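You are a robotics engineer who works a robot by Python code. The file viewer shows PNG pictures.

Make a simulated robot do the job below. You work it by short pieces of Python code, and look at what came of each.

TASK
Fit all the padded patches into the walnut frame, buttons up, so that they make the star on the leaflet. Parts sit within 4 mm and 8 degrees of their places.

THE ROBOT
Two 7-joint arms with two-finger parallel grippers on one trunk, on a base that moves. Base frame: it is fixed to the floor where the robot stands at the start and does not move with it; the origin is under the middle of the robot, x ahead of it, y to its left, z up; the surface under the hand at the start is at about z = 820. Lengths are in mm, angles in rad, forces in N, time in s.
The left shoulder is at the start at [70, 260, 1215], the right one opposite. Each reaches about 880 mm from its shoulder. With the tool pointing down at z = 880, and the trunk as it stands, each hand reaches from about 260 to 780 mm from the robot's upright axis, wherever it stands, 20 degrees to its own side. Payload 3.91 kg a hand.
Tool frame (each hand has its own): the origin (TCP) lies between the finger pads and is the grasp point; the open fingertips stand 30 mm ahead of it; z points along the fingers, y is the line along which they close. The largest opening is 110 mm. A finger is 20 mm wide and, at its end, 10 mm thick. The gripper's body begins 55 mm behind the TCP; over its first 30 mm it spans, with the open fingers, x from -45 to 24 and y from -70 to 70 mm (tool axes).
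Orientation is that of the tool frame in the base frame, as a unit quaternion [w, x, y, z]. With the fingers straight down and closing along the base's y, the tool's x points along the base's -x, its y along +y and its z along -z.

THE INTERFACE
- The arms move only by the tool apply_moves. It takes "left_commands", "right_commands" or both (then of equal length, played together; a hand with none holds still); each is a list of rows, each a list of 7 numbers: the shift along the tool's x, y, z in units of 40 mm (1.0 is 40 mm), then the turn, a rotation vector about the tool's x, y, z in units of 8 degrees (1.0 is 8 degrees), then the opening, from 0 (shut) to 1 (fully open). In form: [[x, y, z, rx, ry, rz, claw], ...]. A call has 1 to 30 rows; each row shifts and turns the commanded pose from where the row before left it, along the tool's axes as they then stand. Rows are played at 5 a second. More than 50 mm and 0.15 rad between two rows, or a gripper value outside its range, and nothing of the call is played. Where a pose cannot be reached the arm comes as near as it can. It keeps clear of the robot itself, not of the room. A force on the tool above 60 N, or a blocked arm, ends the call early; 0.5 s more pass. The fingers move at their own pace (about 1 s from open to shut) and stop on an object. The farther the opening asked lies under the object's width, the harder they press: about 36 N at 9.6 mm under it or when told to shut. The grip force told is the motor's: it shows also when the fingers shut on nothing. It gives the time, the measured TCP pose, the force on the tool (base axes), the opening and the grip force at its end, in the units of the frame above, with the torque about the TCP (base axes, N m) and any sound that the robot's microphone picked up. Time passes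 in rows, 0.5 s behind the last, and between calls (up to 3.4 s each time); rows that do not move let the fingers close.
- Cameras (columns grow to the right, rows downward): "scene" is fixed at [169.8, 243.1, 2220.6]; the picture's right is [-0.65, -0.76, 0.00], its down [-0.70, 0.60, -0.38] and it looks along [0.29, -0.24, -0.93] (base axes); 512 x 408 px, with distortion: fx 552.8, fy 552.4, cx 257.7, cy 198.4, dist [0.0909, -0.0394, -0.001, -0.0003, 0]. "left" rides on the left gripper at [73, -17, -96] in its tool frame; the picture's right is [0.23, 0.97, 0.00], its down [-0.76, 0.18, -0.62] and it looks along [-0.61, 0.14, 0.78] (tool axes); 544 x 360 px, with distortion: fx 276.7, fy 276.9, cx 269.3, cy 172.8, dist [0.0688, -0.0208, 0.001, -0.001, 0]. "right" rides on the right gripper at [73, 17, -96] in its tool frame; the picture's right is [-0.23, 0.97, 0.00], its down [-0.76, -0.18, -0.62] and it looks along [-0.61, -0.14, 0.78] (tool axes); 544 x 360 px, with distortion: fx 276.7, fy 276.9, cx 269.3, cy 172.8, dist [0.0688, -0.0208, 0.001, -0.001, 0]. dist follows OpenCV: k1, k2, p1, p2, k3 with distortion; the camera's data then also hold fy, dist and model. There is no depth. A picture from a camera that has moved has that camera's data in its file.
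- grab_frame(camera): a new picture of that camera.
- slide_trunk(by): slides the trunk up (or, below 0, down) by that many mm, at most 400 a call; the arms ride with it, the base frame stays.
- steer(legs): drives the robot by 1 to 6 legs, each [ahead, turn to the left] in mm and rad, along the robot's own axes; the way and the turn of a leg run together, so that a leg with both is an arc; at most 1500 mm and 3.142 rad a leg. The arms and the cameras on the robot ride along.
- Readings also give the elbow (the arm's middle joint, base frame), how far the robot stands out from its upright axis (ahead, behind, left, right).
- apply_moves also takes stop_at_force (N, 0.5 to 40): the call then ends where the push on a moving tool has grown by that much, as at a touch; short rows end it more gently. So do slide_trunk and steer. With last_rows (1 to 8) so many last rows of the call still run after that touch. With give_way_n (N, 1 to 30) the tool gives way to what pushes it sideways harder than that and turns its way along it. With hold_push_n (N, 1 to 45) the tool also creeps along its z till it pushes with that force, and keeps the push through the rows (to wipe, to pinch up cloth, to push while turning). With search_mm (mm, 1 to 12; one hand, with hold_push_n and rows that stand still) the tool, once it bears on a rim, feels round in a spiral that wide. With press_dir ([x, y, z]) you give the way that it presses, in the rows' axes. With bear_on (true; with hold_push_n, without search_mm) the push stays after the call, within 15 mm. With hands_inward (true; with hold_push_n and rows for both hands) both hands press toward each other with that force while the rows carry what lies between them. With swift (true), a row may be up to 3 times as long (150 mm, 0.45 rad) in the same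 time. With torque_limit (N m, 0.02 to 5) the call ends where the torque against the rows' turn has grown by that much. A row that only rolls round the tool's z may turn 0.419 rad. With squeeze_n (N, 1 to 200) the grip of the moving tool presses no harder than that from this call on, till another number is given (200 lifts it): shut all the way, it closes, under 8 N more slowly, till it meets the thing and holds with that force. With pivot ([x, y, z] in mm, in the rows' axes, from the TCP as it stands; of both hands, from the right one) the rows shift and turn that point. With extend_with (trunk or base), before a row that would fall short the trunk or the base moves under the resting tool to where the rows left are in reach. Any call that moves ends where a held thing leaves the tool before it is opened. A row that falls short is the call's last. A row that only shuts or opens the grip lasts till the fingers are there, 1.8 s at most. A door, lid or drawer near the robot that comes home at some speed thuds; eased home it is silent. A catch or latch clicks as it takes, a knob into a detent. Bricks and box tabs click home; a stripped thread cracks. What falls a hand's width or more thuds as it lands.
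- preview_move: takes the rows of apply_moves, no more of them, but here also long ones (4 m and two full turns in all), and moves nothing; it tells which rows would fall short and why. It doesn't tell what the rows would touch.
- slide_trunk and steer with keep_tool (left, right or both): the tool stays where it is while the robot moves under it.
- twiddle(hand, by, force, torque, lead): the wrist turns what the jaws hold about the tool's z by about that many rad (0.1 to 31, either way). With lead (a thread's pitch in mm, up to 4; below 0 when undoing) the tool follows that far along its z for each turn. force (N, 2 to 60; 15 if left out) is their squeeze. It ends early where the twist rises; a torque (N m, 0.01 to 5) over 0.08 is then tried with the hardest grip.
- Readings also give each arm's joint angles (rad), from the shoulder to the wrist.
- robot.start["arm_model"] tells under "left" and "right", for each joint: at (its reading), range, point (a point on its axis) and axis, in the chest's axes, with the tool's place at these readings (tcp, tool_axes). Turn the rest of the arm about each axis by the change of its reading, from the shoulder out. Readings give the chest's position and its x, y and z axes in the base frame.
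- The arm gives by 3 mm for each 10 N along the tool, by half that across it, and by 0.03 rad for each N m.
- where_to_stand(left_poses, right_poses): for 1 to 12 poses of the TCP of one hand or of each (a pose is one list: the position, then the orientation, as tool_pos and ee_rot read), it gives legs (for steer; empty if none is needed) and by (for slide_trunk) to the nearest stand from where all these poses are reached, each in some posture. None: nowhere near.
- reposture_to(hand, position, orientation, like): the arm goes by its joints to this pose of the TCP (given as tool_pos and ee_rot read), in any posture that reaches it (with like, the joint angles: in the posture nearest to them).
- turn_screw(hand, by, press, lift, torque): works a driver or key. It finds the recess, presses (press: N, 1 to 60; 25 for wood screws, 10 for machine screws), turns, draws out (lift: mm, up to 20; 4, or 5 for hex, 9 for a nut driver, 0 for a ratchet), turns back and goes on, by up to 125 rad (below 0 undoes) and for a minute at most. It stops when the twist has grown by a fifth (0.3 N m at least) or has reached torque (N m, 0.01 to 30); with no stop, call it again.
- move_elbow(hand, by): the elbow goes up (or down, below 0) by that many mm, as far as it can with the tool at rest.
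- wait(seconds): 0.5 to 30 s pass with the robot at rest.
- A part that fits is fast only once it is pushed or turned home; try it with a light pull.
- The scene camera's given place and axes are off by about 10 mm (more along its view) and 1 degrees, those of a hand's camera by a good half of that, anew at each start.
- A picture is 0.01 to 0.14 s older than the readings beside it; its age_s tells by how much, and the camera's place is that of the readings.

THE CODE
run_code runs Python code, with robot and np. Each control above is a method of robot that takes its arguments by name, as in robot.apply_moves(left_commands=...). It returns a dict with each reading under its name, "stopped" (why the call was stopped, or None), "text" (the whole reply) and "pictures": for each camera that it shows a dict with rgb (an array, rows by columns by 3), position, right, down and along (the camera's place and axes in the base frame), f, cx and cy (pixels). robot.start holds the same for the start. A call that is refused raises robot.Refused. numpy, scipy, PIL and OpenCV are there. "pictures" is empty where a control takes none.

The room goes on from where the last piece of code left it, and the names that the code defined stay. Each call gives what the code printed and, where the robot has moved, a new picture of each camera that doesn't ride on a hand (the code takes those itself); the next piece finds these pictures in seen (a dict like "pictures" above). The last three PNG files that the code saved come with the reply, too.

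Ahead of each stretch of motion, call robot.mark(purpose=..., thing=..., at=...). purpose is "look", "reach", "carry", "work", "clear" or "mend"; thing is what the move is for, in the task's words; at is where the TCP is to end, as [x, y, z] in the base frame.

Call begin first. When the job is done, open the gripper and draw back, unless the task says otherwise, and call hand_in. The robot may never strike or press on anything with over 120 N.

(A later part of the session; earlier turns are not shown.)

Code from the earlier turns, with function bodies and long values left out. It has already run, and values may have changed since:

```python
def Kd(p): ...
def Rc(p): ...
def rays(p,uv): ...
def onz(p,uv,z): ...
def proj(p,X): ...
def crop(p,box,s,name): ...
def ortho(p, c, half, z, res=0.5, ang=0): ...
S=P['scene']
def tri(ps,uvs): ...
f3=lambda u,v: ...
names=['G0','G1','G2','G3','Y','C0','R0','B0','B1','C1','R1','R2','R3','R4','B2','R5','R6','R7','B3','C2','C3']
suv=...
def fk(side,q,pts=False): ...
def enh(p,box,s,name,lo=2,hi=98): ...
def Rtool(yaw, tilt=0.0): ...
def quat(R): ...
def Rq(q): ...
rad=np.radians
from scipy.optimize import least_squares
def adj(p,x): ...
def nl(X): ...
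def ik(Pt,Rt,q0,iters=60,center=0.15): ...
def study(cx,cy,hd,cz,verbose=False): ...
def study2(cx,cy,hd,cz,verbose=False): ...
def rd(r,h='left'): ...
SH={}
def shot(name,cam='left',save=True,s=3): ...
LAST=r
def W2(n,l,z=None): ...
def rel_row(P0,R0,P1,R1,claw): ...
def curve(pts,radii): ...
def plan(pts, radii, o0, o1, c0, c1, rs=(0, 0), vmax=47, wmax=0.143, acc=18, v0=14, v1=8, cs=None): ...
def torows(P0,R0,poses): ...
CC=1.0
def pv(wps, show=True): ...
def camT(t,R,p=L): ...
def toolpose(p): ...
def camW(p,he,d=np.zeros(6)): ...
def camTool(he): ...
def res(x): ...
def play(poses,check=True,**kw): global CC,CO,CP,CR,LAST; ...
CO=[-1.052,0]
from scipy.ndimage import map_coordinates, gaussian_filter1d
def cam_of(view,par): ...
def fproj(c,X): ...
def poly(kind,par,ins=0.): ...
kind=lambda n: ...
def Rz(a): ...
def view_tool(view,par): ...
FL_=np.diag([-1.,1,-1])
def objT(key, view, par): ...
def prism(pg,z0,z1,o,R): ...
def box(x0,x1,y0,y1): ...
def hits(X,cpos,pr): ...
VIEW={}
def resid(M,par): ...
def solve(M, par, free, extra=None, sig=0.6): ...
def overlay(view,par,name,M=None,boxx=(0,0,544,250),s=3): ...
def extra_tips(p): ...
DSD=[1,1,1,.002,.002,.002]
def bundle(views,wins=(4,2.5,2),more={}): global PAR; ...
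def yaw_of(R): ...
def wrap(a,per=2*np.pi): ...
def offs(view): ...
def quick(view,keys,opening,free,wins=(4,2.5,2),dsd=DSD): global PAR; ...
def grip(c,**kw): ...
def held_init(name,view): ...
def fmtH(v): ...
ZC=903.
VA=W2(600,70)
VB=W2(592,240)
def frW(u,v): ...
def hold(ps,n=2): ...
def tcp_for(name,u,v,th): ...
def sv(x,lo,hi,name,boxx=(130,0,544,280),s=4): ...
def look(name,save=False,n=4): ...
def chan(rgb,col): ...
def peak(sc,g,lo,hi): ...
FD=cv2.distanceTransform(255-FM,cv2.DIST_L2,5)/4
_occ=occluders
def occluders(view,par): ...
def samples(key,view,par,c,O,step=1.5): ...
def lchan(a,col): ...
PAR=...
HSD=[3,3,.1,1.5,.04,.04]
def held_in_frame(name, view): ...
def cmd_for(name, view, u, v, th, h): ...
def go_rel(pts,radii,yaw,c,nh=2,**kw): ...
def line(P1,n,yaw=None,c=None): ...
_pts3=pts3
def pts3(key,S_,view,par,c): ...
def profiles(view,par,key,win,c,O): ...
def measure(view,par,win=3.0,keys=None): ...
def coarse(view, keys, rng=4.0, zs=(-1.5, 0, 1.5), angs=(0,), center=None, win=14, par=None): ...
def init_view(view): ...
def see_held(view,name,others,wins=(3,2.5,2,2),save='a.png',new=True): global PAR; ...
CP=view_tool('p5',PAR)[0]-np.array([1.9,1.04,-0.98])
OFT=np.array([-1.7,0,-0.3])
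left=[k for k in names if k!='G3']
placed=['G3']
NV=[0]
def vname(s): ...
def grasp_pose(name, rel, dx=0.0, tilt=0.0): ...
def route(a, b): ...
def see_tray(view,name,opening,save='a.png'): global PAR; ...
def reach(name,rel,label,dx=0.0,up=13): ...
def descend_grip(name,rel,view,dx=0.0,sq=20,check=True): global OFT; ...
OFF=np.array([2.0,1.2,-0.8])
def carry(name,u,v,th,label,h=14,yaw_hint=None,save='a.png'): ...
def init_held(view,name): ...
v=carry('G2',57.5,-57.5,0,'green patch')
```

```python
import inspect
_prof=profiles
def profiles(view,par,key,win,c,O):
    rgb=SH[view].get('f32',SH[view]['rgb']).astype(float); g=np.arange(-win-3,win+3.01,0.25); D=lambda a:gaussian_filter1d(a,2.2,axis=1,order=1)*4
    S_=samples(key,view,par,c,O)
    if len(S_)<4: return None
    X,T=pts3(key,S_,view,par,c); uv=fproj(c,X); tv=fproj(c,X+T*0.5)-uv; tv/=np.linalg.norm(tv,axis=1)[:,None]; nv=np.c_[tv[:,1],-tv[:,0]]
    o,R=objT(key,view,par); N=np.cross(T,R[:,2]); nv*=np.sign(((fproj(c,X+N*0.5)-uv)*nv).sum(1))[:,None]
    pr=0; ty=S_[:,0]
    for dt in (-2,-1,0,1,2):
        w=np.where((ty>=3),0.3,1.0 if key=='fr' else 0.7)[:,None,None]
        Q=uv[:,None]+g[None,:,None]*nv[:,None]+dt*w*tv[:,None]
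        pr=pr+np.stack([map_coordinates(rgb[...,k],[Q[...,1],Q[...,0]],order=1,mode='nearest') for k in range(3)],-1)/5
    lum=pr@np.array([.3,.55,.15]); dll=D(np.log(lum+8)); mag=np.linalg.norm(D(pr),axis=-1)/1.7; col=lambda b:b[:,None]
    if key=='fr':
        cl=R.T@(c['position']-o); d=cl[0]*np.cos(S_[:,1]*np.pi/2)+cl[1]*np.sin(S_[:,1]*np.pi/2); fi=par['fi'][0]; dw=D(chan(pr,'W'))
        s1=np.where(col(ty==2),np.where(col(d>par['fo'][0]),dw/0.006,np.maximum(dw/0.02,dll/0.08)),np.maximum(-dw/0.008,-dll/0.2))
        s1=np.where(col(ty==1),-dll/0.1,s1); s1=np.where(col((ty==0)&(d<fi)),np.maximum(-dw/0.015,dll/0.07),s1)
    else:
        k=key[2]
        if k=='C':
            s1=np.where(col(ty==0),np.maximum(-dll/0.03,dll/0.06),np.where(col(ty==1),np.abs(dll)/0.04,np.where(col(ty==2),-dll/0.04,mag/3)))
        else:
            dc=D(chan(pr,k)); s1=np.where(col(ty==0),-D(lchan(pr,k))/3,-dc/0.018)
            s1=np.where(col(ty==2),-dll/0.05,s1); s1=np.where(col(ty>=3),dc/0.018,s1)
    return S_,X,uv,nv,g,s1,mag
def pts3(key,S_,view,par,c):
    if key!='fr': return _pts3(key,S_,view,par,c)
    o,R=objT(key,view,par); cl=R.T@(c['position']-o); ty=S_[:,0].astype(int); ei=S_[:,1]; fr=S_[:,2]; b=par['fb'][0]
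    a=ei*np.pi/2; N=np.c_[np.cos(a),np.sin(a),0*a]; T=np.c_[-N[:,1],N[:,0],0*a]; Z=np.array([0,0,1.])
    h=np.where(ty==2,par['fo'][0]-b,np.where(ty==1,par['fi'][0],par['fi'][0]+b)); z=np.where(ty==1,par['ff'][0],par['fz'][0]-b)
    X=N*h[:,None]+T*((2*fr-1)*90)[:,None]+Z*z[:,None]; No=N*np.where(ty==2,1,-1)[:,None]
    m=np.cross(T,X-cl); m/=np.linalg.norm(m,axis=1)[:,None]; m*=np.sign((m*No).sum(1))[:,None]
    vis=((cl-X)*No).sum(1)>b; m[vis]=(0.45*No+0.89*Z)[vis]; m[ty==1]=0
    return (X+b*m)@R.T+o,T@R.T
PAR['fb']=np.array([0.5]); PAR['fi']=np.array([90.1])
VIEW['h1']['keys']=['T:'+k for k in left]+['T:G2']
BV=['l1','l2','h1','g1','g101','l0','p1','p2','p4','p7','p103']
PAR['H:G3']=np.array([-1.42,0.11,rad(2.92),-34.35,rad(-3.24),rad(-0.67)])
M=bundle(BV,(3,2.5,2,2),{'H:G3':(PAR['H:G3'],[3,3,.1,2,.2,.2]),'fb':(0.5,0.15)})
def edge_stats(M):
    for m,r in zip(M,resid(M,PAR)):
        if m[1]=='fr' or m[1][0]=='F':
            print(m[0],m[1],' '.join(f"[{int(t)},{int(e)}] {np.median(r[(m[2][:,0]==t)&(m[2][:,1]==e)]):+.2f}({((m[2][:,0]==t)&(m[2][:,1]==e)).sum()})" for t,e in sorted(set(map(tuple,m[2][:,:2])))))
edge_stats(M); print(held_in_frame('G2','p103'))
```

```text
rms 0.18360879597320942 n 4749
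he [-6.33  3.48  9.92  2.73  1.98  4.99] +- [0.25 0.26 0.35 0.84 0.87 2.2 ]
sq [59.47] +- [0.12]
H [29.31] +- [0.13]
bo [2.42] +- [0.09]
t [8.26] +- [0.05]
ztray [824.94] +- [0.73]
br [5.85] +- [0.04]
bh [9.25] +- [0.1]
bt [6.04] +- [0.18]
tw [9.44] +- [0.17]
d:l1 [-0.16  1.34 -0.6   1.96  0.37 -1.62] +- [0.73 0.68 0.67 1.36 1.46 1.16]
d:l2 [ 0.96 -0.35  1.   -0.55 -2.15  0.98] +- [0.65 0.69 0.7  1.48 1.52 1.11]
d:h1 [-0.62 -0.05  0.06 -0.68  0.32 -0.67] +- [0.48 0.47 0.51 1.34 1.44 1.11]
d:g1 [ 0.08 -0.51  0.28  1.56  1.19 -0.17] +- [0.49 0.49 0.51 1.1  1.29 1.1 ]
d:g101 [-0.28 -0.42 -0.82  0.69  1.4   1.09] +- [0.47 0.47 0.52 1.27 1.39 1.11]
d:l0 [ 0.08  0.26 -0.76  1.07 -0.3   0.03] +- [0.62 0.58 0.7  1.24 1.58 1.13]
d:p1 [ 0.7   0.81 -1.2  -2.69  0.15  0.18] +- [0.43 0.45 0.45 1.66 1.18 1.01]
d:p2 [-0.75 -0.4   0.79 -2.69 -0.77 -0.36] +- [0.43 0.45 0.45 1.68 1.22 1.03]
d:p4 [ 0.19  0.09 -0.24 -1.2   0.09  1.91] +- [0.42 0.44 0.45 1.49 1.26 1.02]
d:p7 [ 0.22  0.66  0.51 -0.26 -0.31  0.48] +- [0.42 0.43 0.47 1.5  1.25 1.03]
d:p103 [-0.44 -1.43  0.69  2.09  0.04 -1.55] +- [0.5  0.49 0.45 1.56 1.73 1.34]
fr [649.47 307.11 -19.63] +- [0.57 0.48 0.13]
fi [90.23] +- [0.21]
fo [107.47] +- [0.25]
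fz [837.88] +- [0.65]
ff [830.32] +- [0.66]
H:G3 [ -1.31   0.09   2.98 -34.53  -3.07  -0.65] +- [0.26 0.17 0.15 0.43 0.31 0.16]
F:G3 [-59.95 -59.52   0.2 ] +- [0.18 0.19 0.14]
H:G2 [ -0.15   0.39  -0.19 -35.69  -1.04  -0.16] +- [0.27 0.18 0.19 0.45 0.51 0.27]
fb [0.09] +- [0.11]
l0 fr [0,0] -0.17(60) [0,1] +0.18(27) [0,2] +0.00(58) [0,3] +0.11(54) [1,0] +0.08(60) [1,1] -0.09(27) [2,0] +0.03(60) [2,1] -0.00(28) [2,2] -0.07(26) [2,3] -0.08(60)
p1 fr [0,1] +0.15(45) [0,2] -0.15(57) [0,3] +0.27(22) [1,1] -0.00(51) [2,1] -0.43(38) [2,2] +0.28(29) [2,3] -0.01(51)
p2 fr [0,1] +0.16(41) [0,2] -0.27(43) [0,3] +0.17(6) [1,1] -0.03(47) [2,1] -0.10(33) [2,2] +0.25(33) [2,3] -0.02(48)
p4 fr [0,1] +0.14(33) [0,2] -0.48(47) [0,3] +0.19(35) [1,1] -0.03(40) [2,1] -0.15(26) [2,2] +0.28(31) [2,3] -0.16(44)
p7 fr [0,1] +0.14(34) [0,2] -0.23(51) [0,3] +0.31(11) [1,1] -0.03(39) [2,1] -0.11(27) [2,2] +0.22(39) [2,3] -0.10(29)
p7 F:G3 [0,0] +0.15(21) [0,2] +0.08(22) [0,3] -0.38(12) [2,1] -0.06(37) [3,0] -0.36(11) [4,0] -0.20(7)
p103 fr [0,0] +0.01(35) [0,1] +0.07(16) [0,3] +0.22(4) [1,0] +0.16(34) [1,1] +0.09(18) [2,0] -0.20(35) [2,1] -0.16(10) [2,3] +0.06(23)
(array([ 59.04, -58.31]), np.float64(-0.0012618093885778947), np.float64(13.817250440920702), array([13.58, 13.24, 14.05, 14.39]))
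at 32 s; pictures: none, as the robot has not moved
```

```python
def enter(name,view,ent,fin,th,hfin=1.0,save='a.png',hent=(10.0,4.5)):
    global OFF
    OFF=offs(view)[0]
    Pa,y1=cmd_for(name,view,*ent,th,hent[0]); Pb,_=cmd_for(name,view,*ent,th,hent[1]); Pf,_=cmd_for(name,view,*fin,th,hfin)
    y1=CO[0]+wrap(y1-CO[0]); o=[y1,CO[1]]; ps=[]
    if CP[2]-Pa[2]>6 or np.linalg.norm(CP[:2]-Pa[:2])>2.5 or abs(y1-CO[0])>0.05:
        ps.append((np.r_[Pa[:2],CP[2]-0.35*(CP[2]-Pa[2])],[CO[0]+np.clip(y1-CO[0],-.13,.13),CO[1]],0))
    ps+=[(Pa,o,0),((Pa+Pb)/2,o,0),(Pb,o,0),(np.r_[(Pb[:2]+Pf[:2])/2,0.35*Pb[2]+0.65*Pf[2]],o,0),(Pf,o,0)]
    r=play(hold(ps,1)); print('   torque',r['left_torque'])
    v=vname('e'); see_held(v,name,placed,save=save); return v
v=enter('G2','p103',(57.8,-57.8),(59.8,-59.8),0)
```

```text
t 33.2 rows 6 stop None cmd [683.54 230.09 875.18] err [0.66 0.21 0.22] rot_err(mrad) [ 0.96 -6.25 -2.89] F [-1.1, -0.2, 0.3] open 10.4 grip 18.4 q [1.234, 2.049, -1.796, 1.618, -1.035, 0.126, 1.868]
   torque [0.02, 0.01, 0.01]
e104 rms 0.17 H [ -0.12   0.4   -0.02 -35.79  -0.48  -0.46] | in frame [ 59.09 -59.77] th 0.08 h -0.57 [-0.36 -1.   -0.78 -0.14] | d [-0.37  0.12  0.57  3.29  0.26 -0.03] offs [ 1.39  0.28 -1.39]
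at 33 s; pictures: scene, a.png
```

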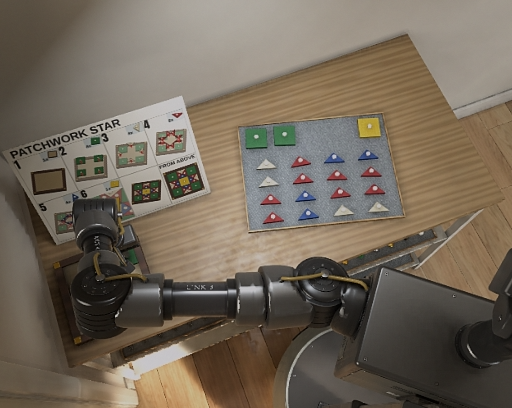

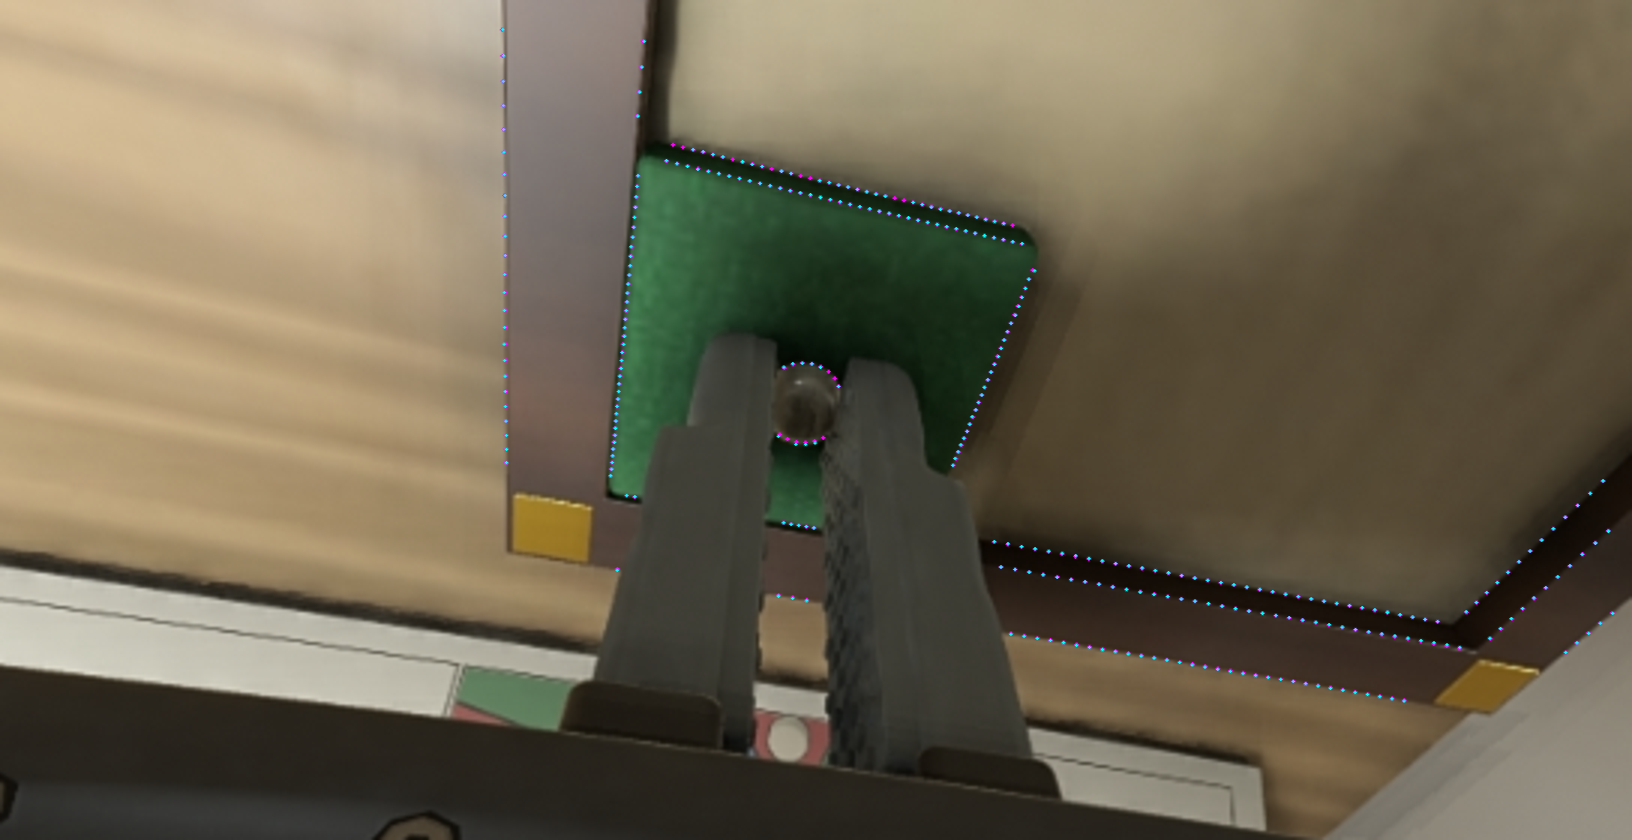

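```python
def nudge(name,view,u,vv,th,dz=0.0,save='a.png',n=2):
    uv,t0,h0,_=held_in_frame(name,view); P1,y1=cmd_for(name,view,u,vv,th,h0+dz)
    r=play(hold(line(P1,n,y1),1)); print('   torque',r['left_torque'])
    v=vname('n'); see_held(v,name,placed,save=save); return v
def release(name,view,label,op=19,save='b.png'):
    global PAR
    uv,th,h,_=held_in_frame(name,view); PAR['F:'+name]=np.r_[uv,th]
    robot.mark(purpose='clear',thing=label,at=[float(CP[0]),float(CP[1]),ZC])
    r=grip(op/110); placed.append(name); v=vname('r'); look(v); keys=['fr']+['F:'+k for k in placed]
    VIEW[v]=dict(keys=keys,open=op); init_view(v); P0={k:PAR[k].copy() for k in keys}
    for win in (3,2.5,2):
        M=measure(v,PAR,win); fr_={'d:'+v:(0,DSD)}
        for m in M:
            if m[1]!='fr': fr_[m[1]]=(P0[m[1]],[1.5,1.5,.04] if m[1]=='F:'+name else [.25,.25,.006])
        PAR,SD,rms=solve(M,PAR,fr_)
    P_,R_=view_tool(v,PAR)
    print(v,'rms %.2f'%rms,'top in hand z %.2f'%(PAR['ff'][0]+PAR['t'][0]-P_[2]),{k[2:]:(PAR[k]*[1,1,57.3]).round(2).tolist() for k in fr_ if k[0]=='F'})
    if save: overlay(v,PAR,save,M,(0,0,544,280),3)
    return v
v=nudge('G2',v,60.7,-60.4,0,dz=-0.2)
```

```text
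t 33.9 rows 3 stop None cmd [684.85 228.96 874.98] err [1.05 2.04 1.22] rot_err(mrad) [ 1.29 -4.28  0.89] F [0.1, 0.1, 0.1] open 10.4 grip 18.7 q [1.232, 2.047, -1.794, 1.614, -1.037, 0.126, 1.869]
   torque [0.01, 0.0, 0.0]
n105 rms 0.19 H [ -0.08   0.44  -0.02 -36.    -0.38  -0.21] | in frame [ 60.12 -59.91] th 0.05 h -0.75 [-0.66 -0.97 -0.85 -0.54] | d [ 0.14 -0.22 -0.39  2.16  0.2  -0.64] offs [ 0.98  0.93 -1.16]
at 34 s; pictures: scene, a.png
```

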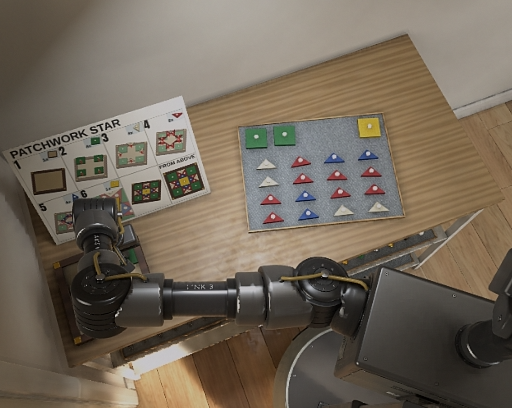

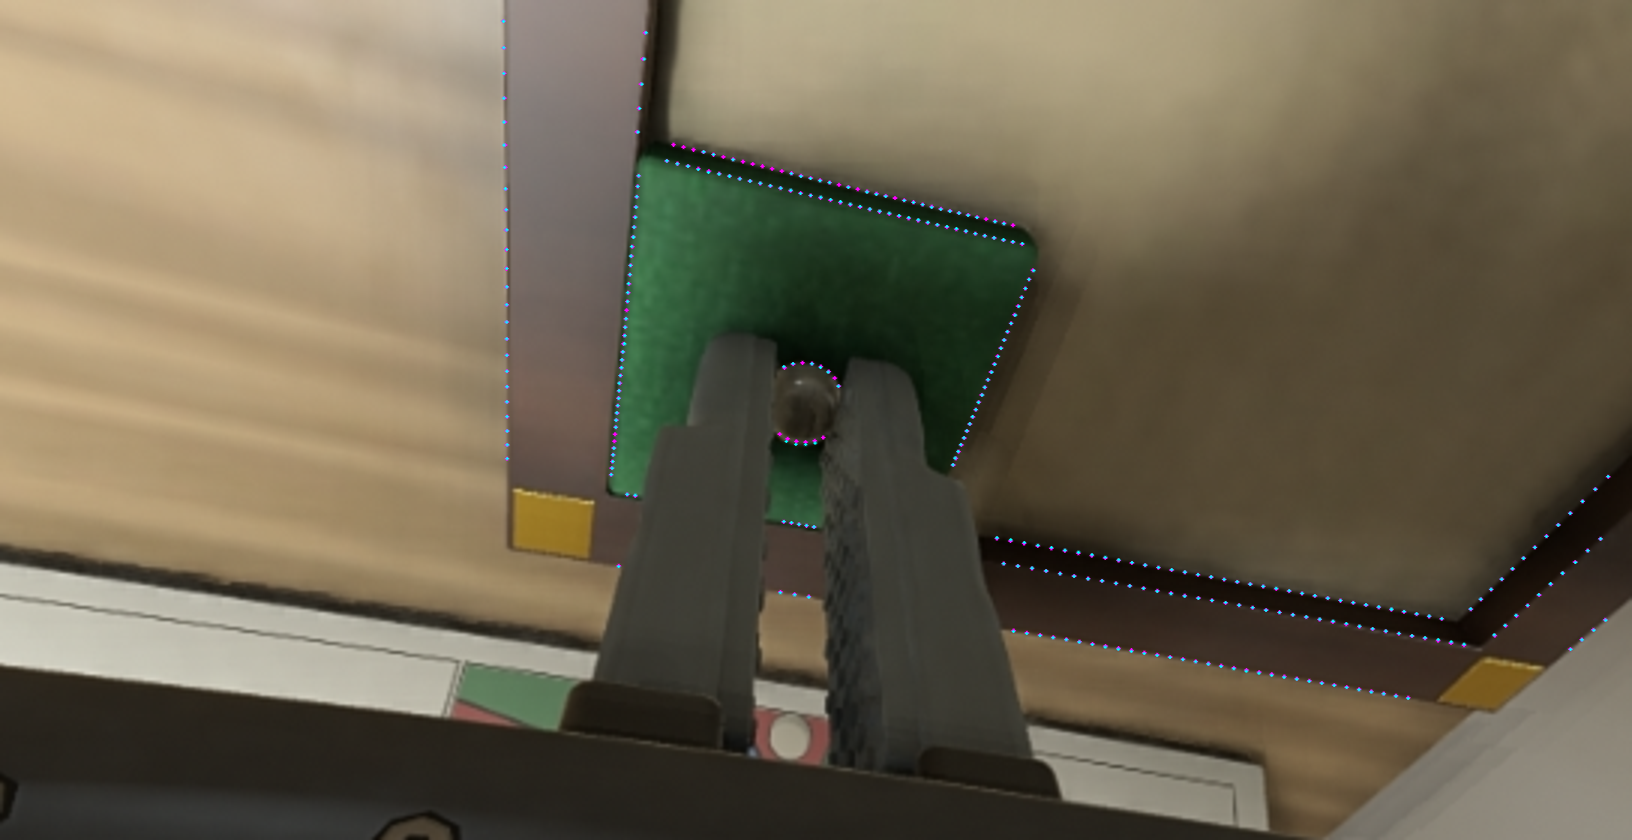

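```python
OFF=offs(v)[0]
v=release('G2',v,'green patch')
v=reach('G1',0,'green patch')
```

```text
t 34.5 rows 1 stop None cmd [684.85 228.96 874.98] err [1.25 2.04 1.02] rot_err(mrad) [ 1.29 -4.28  0.89] F [-0.6, -0.5, 1.0] open 19.4 grip 0.0 q [1.232, 2.046, -1.796, 1.614, -1.035, 0.126, 1.869]
r106 rms 0.25 top in hand z -35.38 {'G2': [59.79, -59.88, 0.05]}
t 38.4 rows 17 stop None cmd [ 665.5  -316.47  881.75] err [4.1  0.67 0.15] rot_err(mrad) [-0.68 -1.88  5.3 ] F [-0.4, -0.2, -1.3] open 19.4 grip 0.0 q [1.634, 0.848, -1.97, 1.356, -1.234, 0.113, 2.459]
h107 rms 0.20 top in hand [  0.23  -1.24 -47.76] rel 0.3 offs [ 3.59  0.79 -0.79] moved [-0.1  -0.2   0.18]
at 38 s; pictures: scene, b.png, a.png
```

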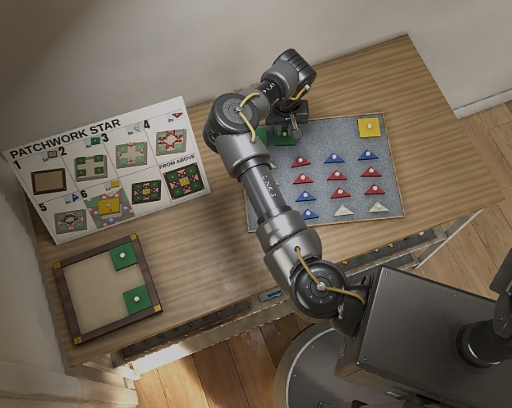

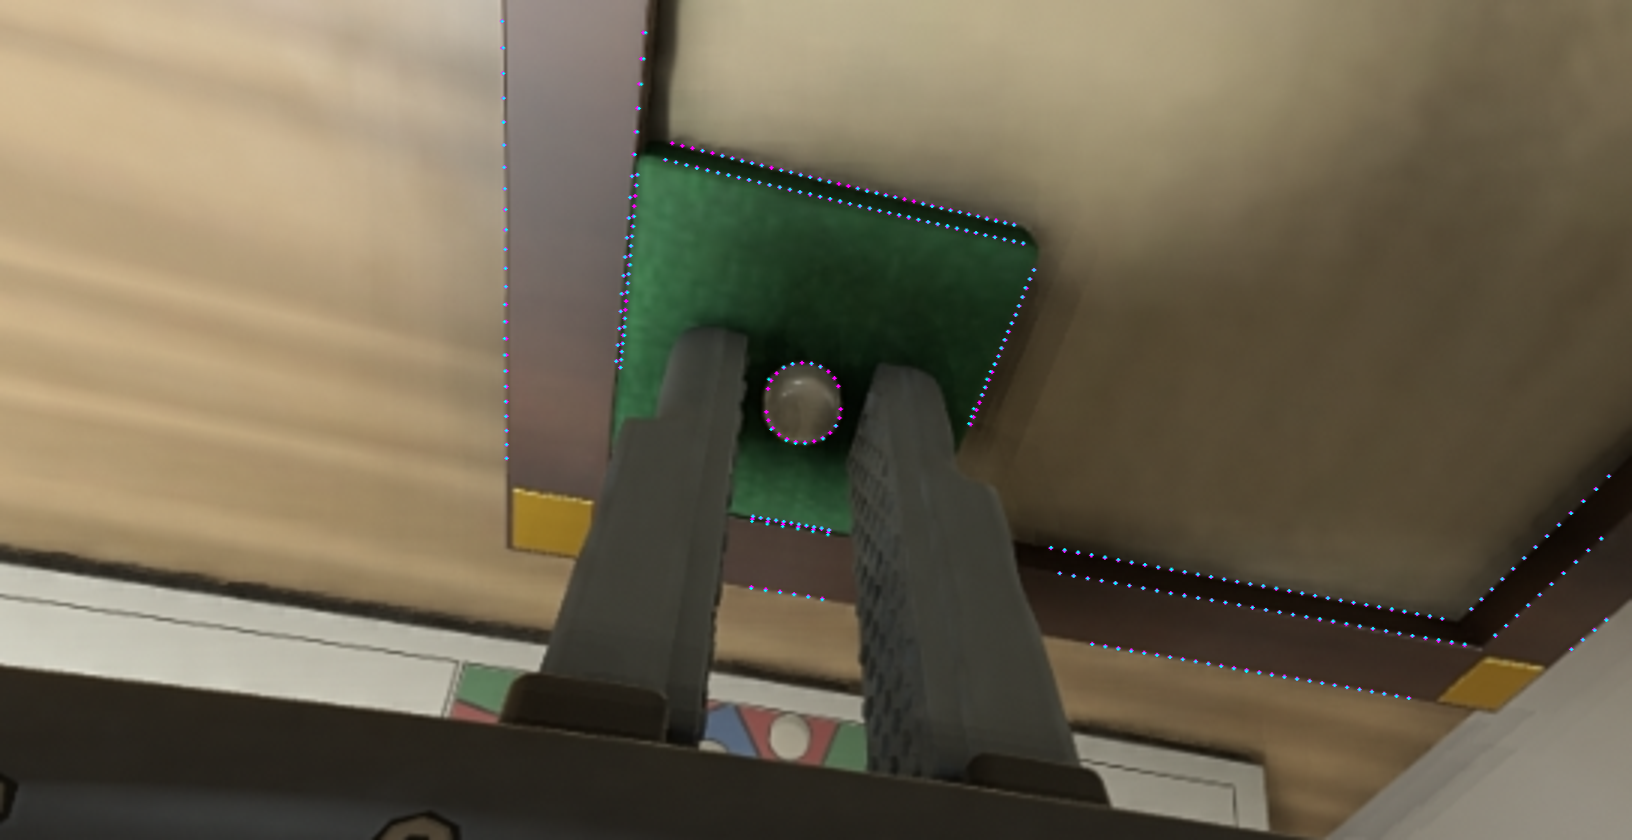

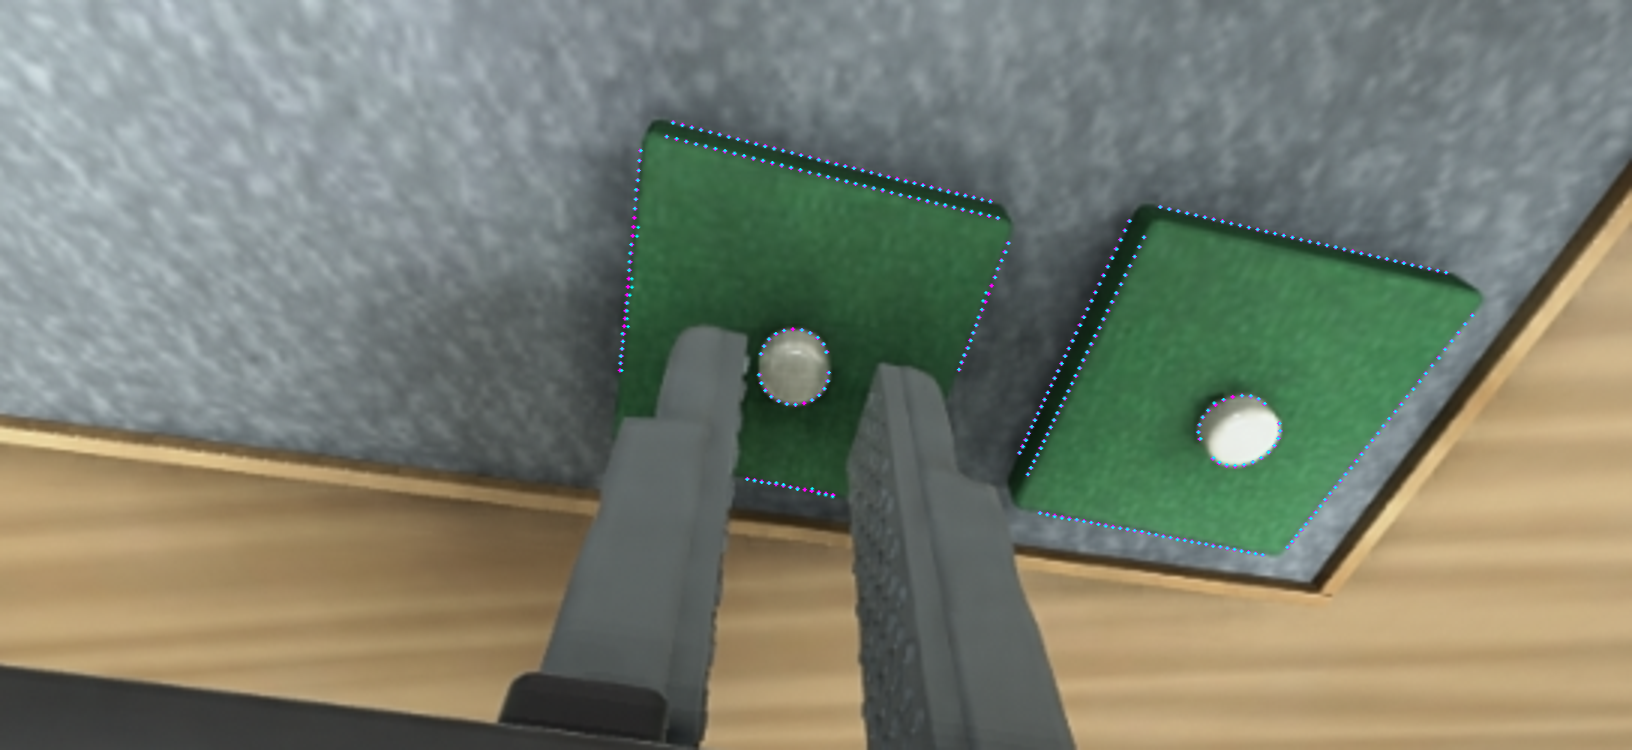

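```python
c0=cam_of('l0',PAR)
def frUV(X): X=np.atleast_2d(X); return (X[:,:2]-PAR['fr'][:2])@Rz(PAR['fr'][2])[:2,:2]
print('table left edge',frUV(onz(c0,[f3(1515,235),f3(1010,650)],820)), frUV(onz(cam_of('e104',PAR),[f3(1290,835),f3(1490,712)],820)))
# recalibrate the scene camera on the model
Wp=[np.r_[PAR['T:'+k][:2],841] for k in ['G0','G1','G2','G3','Y','R0','B0','B1','R1','R2','R4','B2']]; Up=[f3(*suv[names.index(k)]) for k in ['G0','G1','G2','G3','Y','R0','B0','B1','R1','R2','R4','B2']]
for (a,b),px in zip([(1,1),(1,-1),(-1,-1),(-1,1)],[(340,1051),(801,880),(944,1309),(464,1501)]):
    Wp.append(np.r_[frW(a*99.7,b*99.7),838.5]); Up.append(((px[0]+.5)/6-.5,90+(px[1]+.5)/6-.5))
Wp=np.array(Wp);Up=np.array(Up)
s=least_squares(lambda x:np.r_[(proj(adj(S,x),Wp)-Up).ravel()/0.3,x[:3]/12,x[3:]/0.017],np.zeros(6)); S2=adj(S,s.x); print(s.x[:3],np.abs(proj(S2,Wp)-Up).max())
a=rays(S2,[(0,250+888/8),(750/8,250+1047/8)]); b=rays(c0,[(384+810/8,455/8),(384+1275/8,695/8)])
for i in range(2):
  for j in range(2):
    t=np.linalg.solve(np.c_[a[i,:2],-b[j,:2]],(c0['position']-S2['position'])[:2]); X=S2['position'][:2]+a[i,:2]*t[0]; print('casing edge',frUV(X))
descend_grip('G1',0,v)
```

```text
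table left edge [[-144.77  136.12]
 [ 201.64  128.89]] [[186.45 117.65]
 [123.45 133.25]]
[ 7.37 -5.14 -4.42] 0.35008475262486627
casing edge [[-160.25  155.55]]
casing edge [[-159.04  157.31]]
casing edge [[-159.83  153.21]]
casing edge [[-158.62  154.94]]
t 39.2 rows 2 stop None cmd [ 664.9  -317.58  867.99] err [ 4.2   2.48 -0.69] rot_err(mrad) [ 0.    0.   -0.98] F [0.2, 0.2, -0.2] open 19.4 grip 0.0 q [1.602, 0.841, -1.97, 1.339, -1.21, 0.105, 2.445]
g108 rms 0.20 top in hand [ -0.2   -0.01 -33.87] rel -0.3 offs [ 3.85  0.77 -0.92] moved [ 0.04  0.13 -0.05]
t 40.0 rows 1 stop None cmd [ 664.9  -317.58  867.99] err [ 4.3   2.38 -0.79] rot_err(mrad) [ 0.    0.   -0.98] F [-0.4, 0.2, 0.4] open 10.5 grip 19.6 q [1.602, 0.84, -1.97, 1.335, -1.208, 0.106, 2.442]
c109 rms 0.15 H [  0.01   0.41  -0.01 -34.21  -0.64  -1.  ]
at 40 s; pictures: scene, b.png
```

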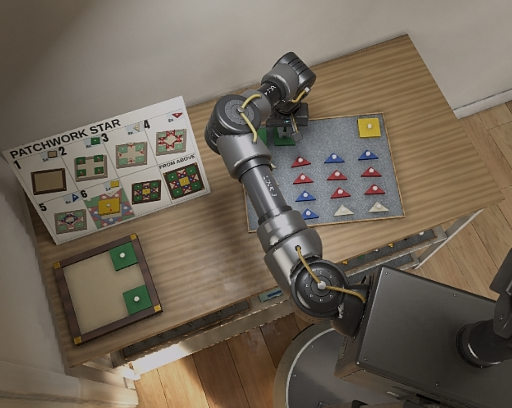

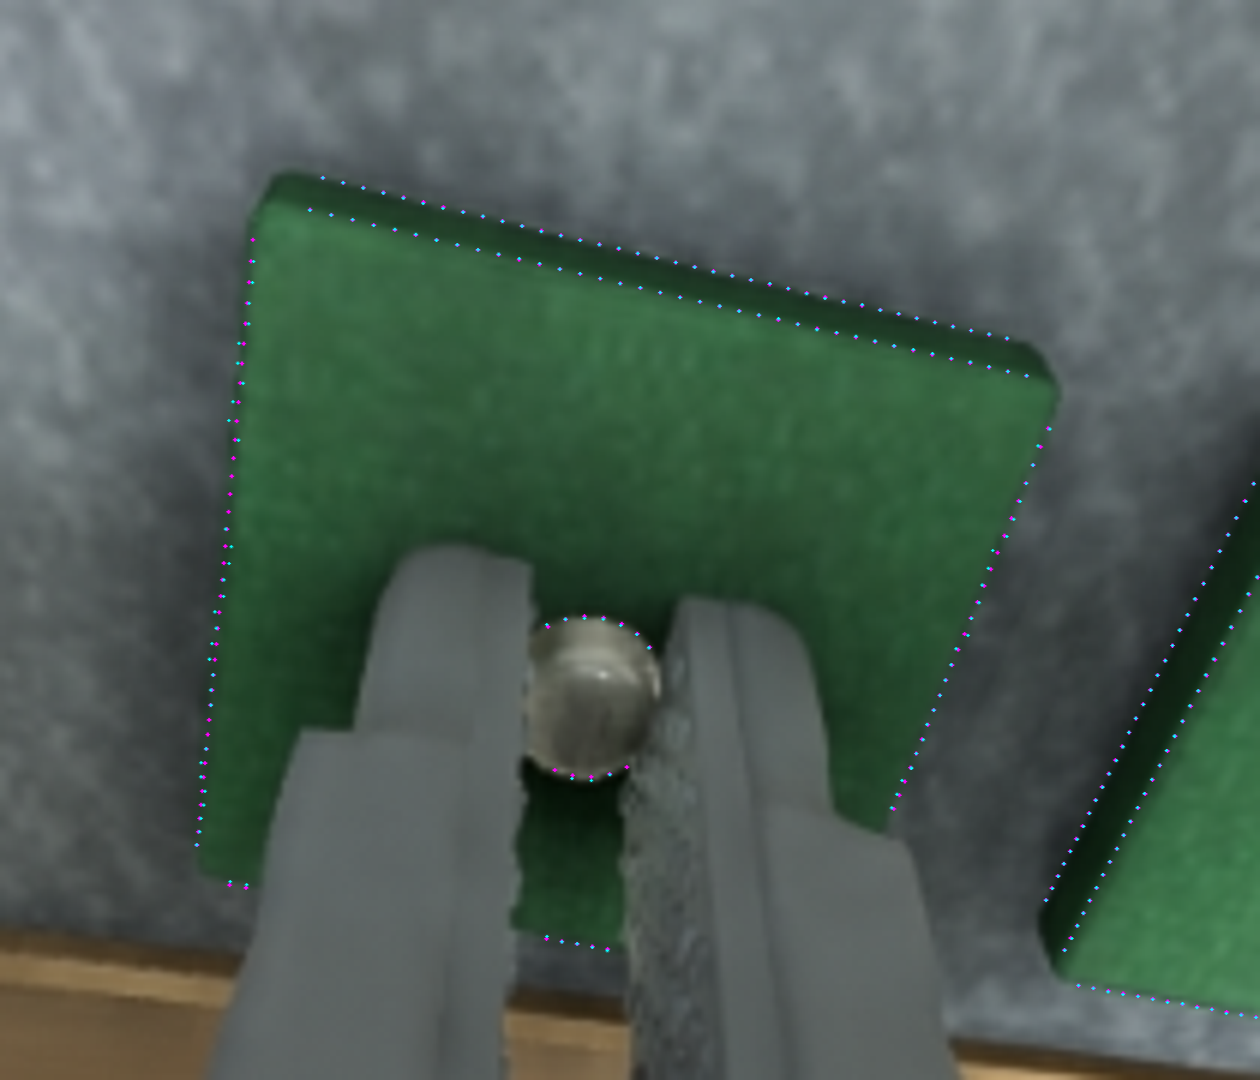

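```python
HSD=[3,3,.1,0.5,.03,.03]
v=carry('G1',-57.5,57.5,0,'green patch')
print(nl(np.array(LAST['left_elbow'])),LAST['stands out'])
```

```text
t 44.4 rows 21 stop None cmd [613.52 379.28 887.95] err [ 0.48  2.12 -0.85] rot_err(mrad) [-2.99 -5.57  0.72] F [-0.4, -1.4, -0.3] open 10.5 grip 18.8 q [1.265, 2.29, -1.977, 1.466, -0.948, 0.264, 1.499]
p110 rms 0.29 H [ -0.12   0.27   0.29 -34.12  -0.46  -0.34] | in frame [-55.66  59.23] th 0.36 h 10.59 [10.61  9.86 10.56 11.32] | d [ 1.19  0.69 -3.23 -2.65 -1.22 -0.57] offs [ 3.33  2.13 -4.66]
[[272.27 466.14]] [528.0, 284.0, 816.0, 561.0]
at 44 s; pictures: scene, a.png
```

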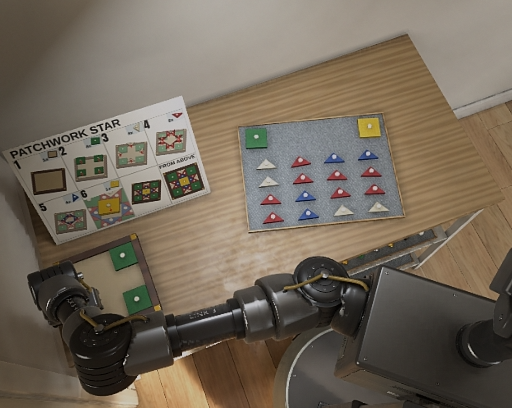

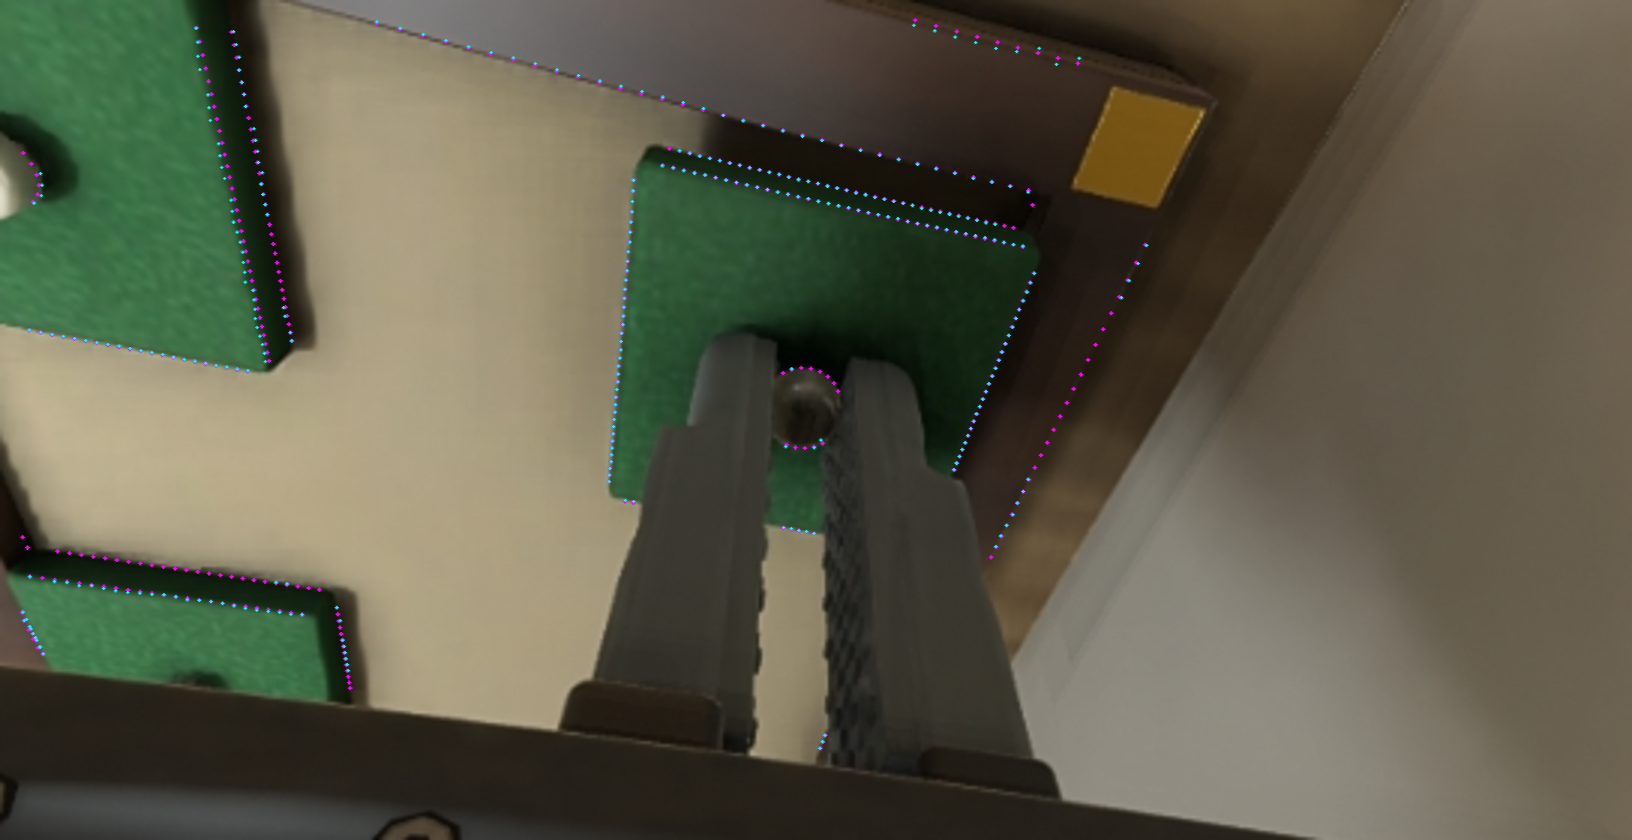

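```python
PAR['cap']=np.array([99.6,7.0,0.3])
_pts3b=pts3; _objT=objT; _samples=samples; _profiles=profiles; _occ2=occluders
def objT(key,view,par): return _objT('fr' if key=='cap' else key,view,par)
def pts3(key,S_,view,par,c):
    if key!='cap': return _pts3b(key,S_,view,par,c)
    o,R=objT('fr',view,par); cc,ch,cz=par['cap']; k=S_[:,0]-10; a=S_[:,1]*np.pi/2; b=k*np.pi/2+np.pi/4
    N=np.c_[np.cos(a),np.sin(a),0*a]; T=np.c_[-N[:,1],N[:,0],0*a]
    X=np.c_[np.sign(np.cos(b))*cc,np.sign(np.sin(b))*cc,0*a+par['fz'][0]+cz]+N*ch+T*((2*S_[:,2]-1)*7)[:,None]
    return X@R.T+o,T@R.T
def visible(X,view,c,O,key):
    ok=((X-c['position'])@c['along']>0.55*np.linalg.norm(X-c['position'],axis=1)); uv=fproj(c,X)
    ok&=(uv[:,0]>6)&(uv[:,0]<537)&(uv[:,1]>6)&(uv[:,1]<216+uv[:,0]*0.125)
    if VIEW[view]['open']<13:
        iu=np.clip(np.nan_to_num(uv*4+1.5),0,[2175,1439]).astype(int); ok&=FD[iu[:,1],iu[:,0]]>3.0
    for nme,pr in O:
        if nme!=key: ok&=~hits(X,c['position'],pr)
    return ok
def samples(key,view,par,c,O,step=1.5):
    if key!='cap': return _samples(key,view,par,c,O,step)
    S_=np.array([(10+k,e,f) for k in range(4) for e in range(4) for f in np.linspace(0.15,0.85,7)],float)
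    return S_[visible(pts3(key,S_,view,par,c)[0],view,c,O,key)]
def profiles(view,par,key,win,c,O):
    if key!='cap': return _profiles(view,par,key,win,c,O)
    rgb=SH[view].get('f32',SH[view]['rgb']).astype(float); g=np.arange(-win-3,win+3.01,0.25); D=lambda a:gaussian_filter1d(a,2.2,axis=1,order=1)*4
    S_=samples(key,view,par,c,O)
    if len(S_)<4: return None
    X,T=pts3(key,S_,view,par,c); uv=fproj(c,X); tv=fproj(c,X+T*0.5)-uv; tv/=np.linalg.norm(tv,axis=1)[:,None]; nv=np.c_[tv[:,1],-tv[:,0]]
    N=np.cross(T,[0,0,1.]); nv*=np.sign(((fproj(c,X+N*0.5)-uv)*nv).sum(1))[:,None]; pr=0
    for dt in (-1,0,1):
        Q=uv[:,None]+g[None,:,None]*nv[:,None]+dt*tv[:,None]
        pr=pr+np.stack([map_coordinates(rgb[...,k],[Q[...,1],Q[...,0]],order=1,mode='nearest') for k in range(3)],-1)/3
    y=-D((pr[...,0]+pr[...,1])/2)
    return S_,X,uv,nv,g,y/5,y
for k in VIEW:
    if 'fr' in VIEW[k]['keys'] and 'cap' not in VIEW[k]['keys']: VIEW[k]['keys'].append('cap')
_occ0=_occ
def occluders(view,par):
    ks=VIEW[view]['keys']; VIEW[view]['keys']=[k for k in ks if k!='cap']
    try: O=_occ0(view,par)
    finally: VIEW[view]['keys']=ks
    return [o for o in O if o[0]!='f'] if VIEW[view]['open']<13 else O
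def bundle(views,wins=(4,2.5,2),more={},quiet=False):
    global PAR
    for win in wins:
        M=sum([measure(v,PAR,win) for v in views],[])
        free={'he':(0,[8,8,8,.012,.012,.012]),'sq':(59,2),'H':(29,2),'bo':(0,1),'t':(10,2),'ztray':(823,5),'br':(6.5,1),'bh':(10,3),'bt':(5,2),'tw':(9.7,0.5)}
        for v in views: free['d:'+v]=(0,DSD)
        for k in sorted(set(m[1] for m in M)):
            if k=='fr': free.update({'fr':(PAR['fr'],[10,10,.1]),'fi':(91,4),'fo':(108,4),'fz':(837,5),'ff':(826,5),'fb':(0.4,0.15)})
            elif k=='cap': free[k]=([99.6,7,0.3],[2,1,1])
            elif k[0]=='H': free[k]=(PAR[k],[3,3,.1,3,.03,.03])
            else: free[k]=(PAR[k],[5,5,.15])
        free.update(more)
        PAR,SD,rms=solve(M,PAR,free,extra_tips)
    print('rms',rms,'n',sum(len(m[2]) for m in M))
    for k in free:
        if k[:2]!='T:' and not(quiet and k[:2]=='d:'):
            v,s_=PAR[k].copy(),SD[k].copy()
            if k=='he' or k[:2]=='d:': v[3:]*=1000; s_[3:]*=1000
            if k=='fr' or k[:2] in('F:','H:'): v[2]*=57.296; s_[2]*=57.296
            if k[:2]=='H:': v[4:]*=57.296; s_[4:]*=57.296
            print(k,v,'+-',s_)
    return M
BV=['l1','l2','h1','g1','g101','h107','g108','l0','p1','p2','p4','p7','p103','r106']
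M=bundle(BV,(3,2.5,2),quiet=True)
def see_held(view,name,others,wins=(3,2.5,2,2),save='a.png',new=True):
    global PAR
    if new: look(view)
    VIEW[view]=dict(keys=['fr','cap','H:'+name]+['F:'+k for k in others],open=11.5); init_view(view)
    h0=PAR['H:'+name].copy(); P0={k:PAR['F:'+k].copy() for k in others}
    for win in wins:
        M=measure(view,PAR,win); fr_={'d:'+view:(0,DSD),'H:'+name:(h0,HSD)}
        for m in M:
            if m[1][0]=='F': fr_[m[1]]=(P0[m[1][2:]],[.25,.25,.006])
        PAR,SD,rms=solve(M,PAR,fr_)
    uv,th,h,zc=held_in_frame(name,view)
    print(view,'rms %.2f'%rms,'H',fmtH(PAR['H:'+name]),'| in frame',uv,'th %.2f'%np.degrees(th),'h %.2f'%h,zc,'| d',PAR['d:'+view]*[1,1,1,1e3,1e3,1e3],'offs',offs(view)[0])
    mv={k:((PAR['F:'+k]-P0[k])*[1,1,57.3]).round(2).tolist() for k in others if np.abs((PAR['F:'+k]-P0[k])*[1,1,30]).max()>0.25}
    if mv: print('   shifted',mv)
    if save: overlay(view,PAR,save,M,(0,0,544,280),3)
    return M
M=see_held(v,'G1',placed,new=False); edge_stats(M)
enh(SH[v],(280,10,420,200),7,'b.png',0,90)
```

```text
rms 0.18513525423761357 n 5930
he [-6.45  3.3   9.9   1.53  2.83  4.66] +- [0.25 0.25 0.36 0.7  0.77 2.06]
sq [59.43] +- [0.11]
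H [29.34] +- [0.12]
bo [2.43] +- [0.09]
t [8.15] +- [0.05]
ztray [825.39] +- [0.64]
br [5.86] +- [0.04]
bh [9.21] +- [0.08]
bt [5.99] +- [0.16]
tw [9.43] +- [0.17]
F:G2 [ 59.89 -60.09   0.03] +- [0.16 0.16 0.12]
F:G3 [-60.09 -59.79   0.21] +- [0.15 0.16 0.13]
H:G2 [ -0.22   0.36  -0.18 -35.6   -1.02  -0.05] +- [0.27 0.17 0.18 0.45 0.51 0.26]
H:G3 [ -1.38   0.06   2.99 -34.44  -3.04  -0.54] +- [0.26 0.17 0.14 0.43 0.3  0.16]
cap [99.35  6.99  0.16] +- [0.2  0.04 0.08]
fr [649.67 307.35 -19.63] +- [0.52 0.44 0.12]
fi [90.39] +- [0.18]
fo [107.7] +- [0.22]
fz [837.74] +- [0.6]
ff [830.15] +- [0.61]
fb [0.13] +- [0.1]
p110 rms 0.23 H [ -0.18   0.24   0.3  -34.04  -0.42  -0.21] | in frame [-56.15  58.84] th 0.50 h 11.58 [11.56 11.06 11.6  12.1 ] | d [ 0.89  0.67 -2.6  -0.16 -0.05  1.79] offs [ 3.03  2.11 -4.03]
   shifted {'G3': [0.18, -0.43, -0.32], 'G2': [0.3, 0.19, -0.05]}
p110 fr [0,2] -0.23(33) [0,3] +1.04(4) [1,1] +0.08(3) [2,1] +0.12(11) [2,2] +1.28(9)
p110 F:G3 [0,3] -0.01(21) [1,0] -0.23(21) [2,0] +1.20(29) [4,0] -1.04(4)
p110 F:G2 [0,2] +0.00(7) [1,0] -0.25(7) [1,1] -0.56(1) [2,1] +0.15(23)
at 44 s; pictures: a.png, b.png
```

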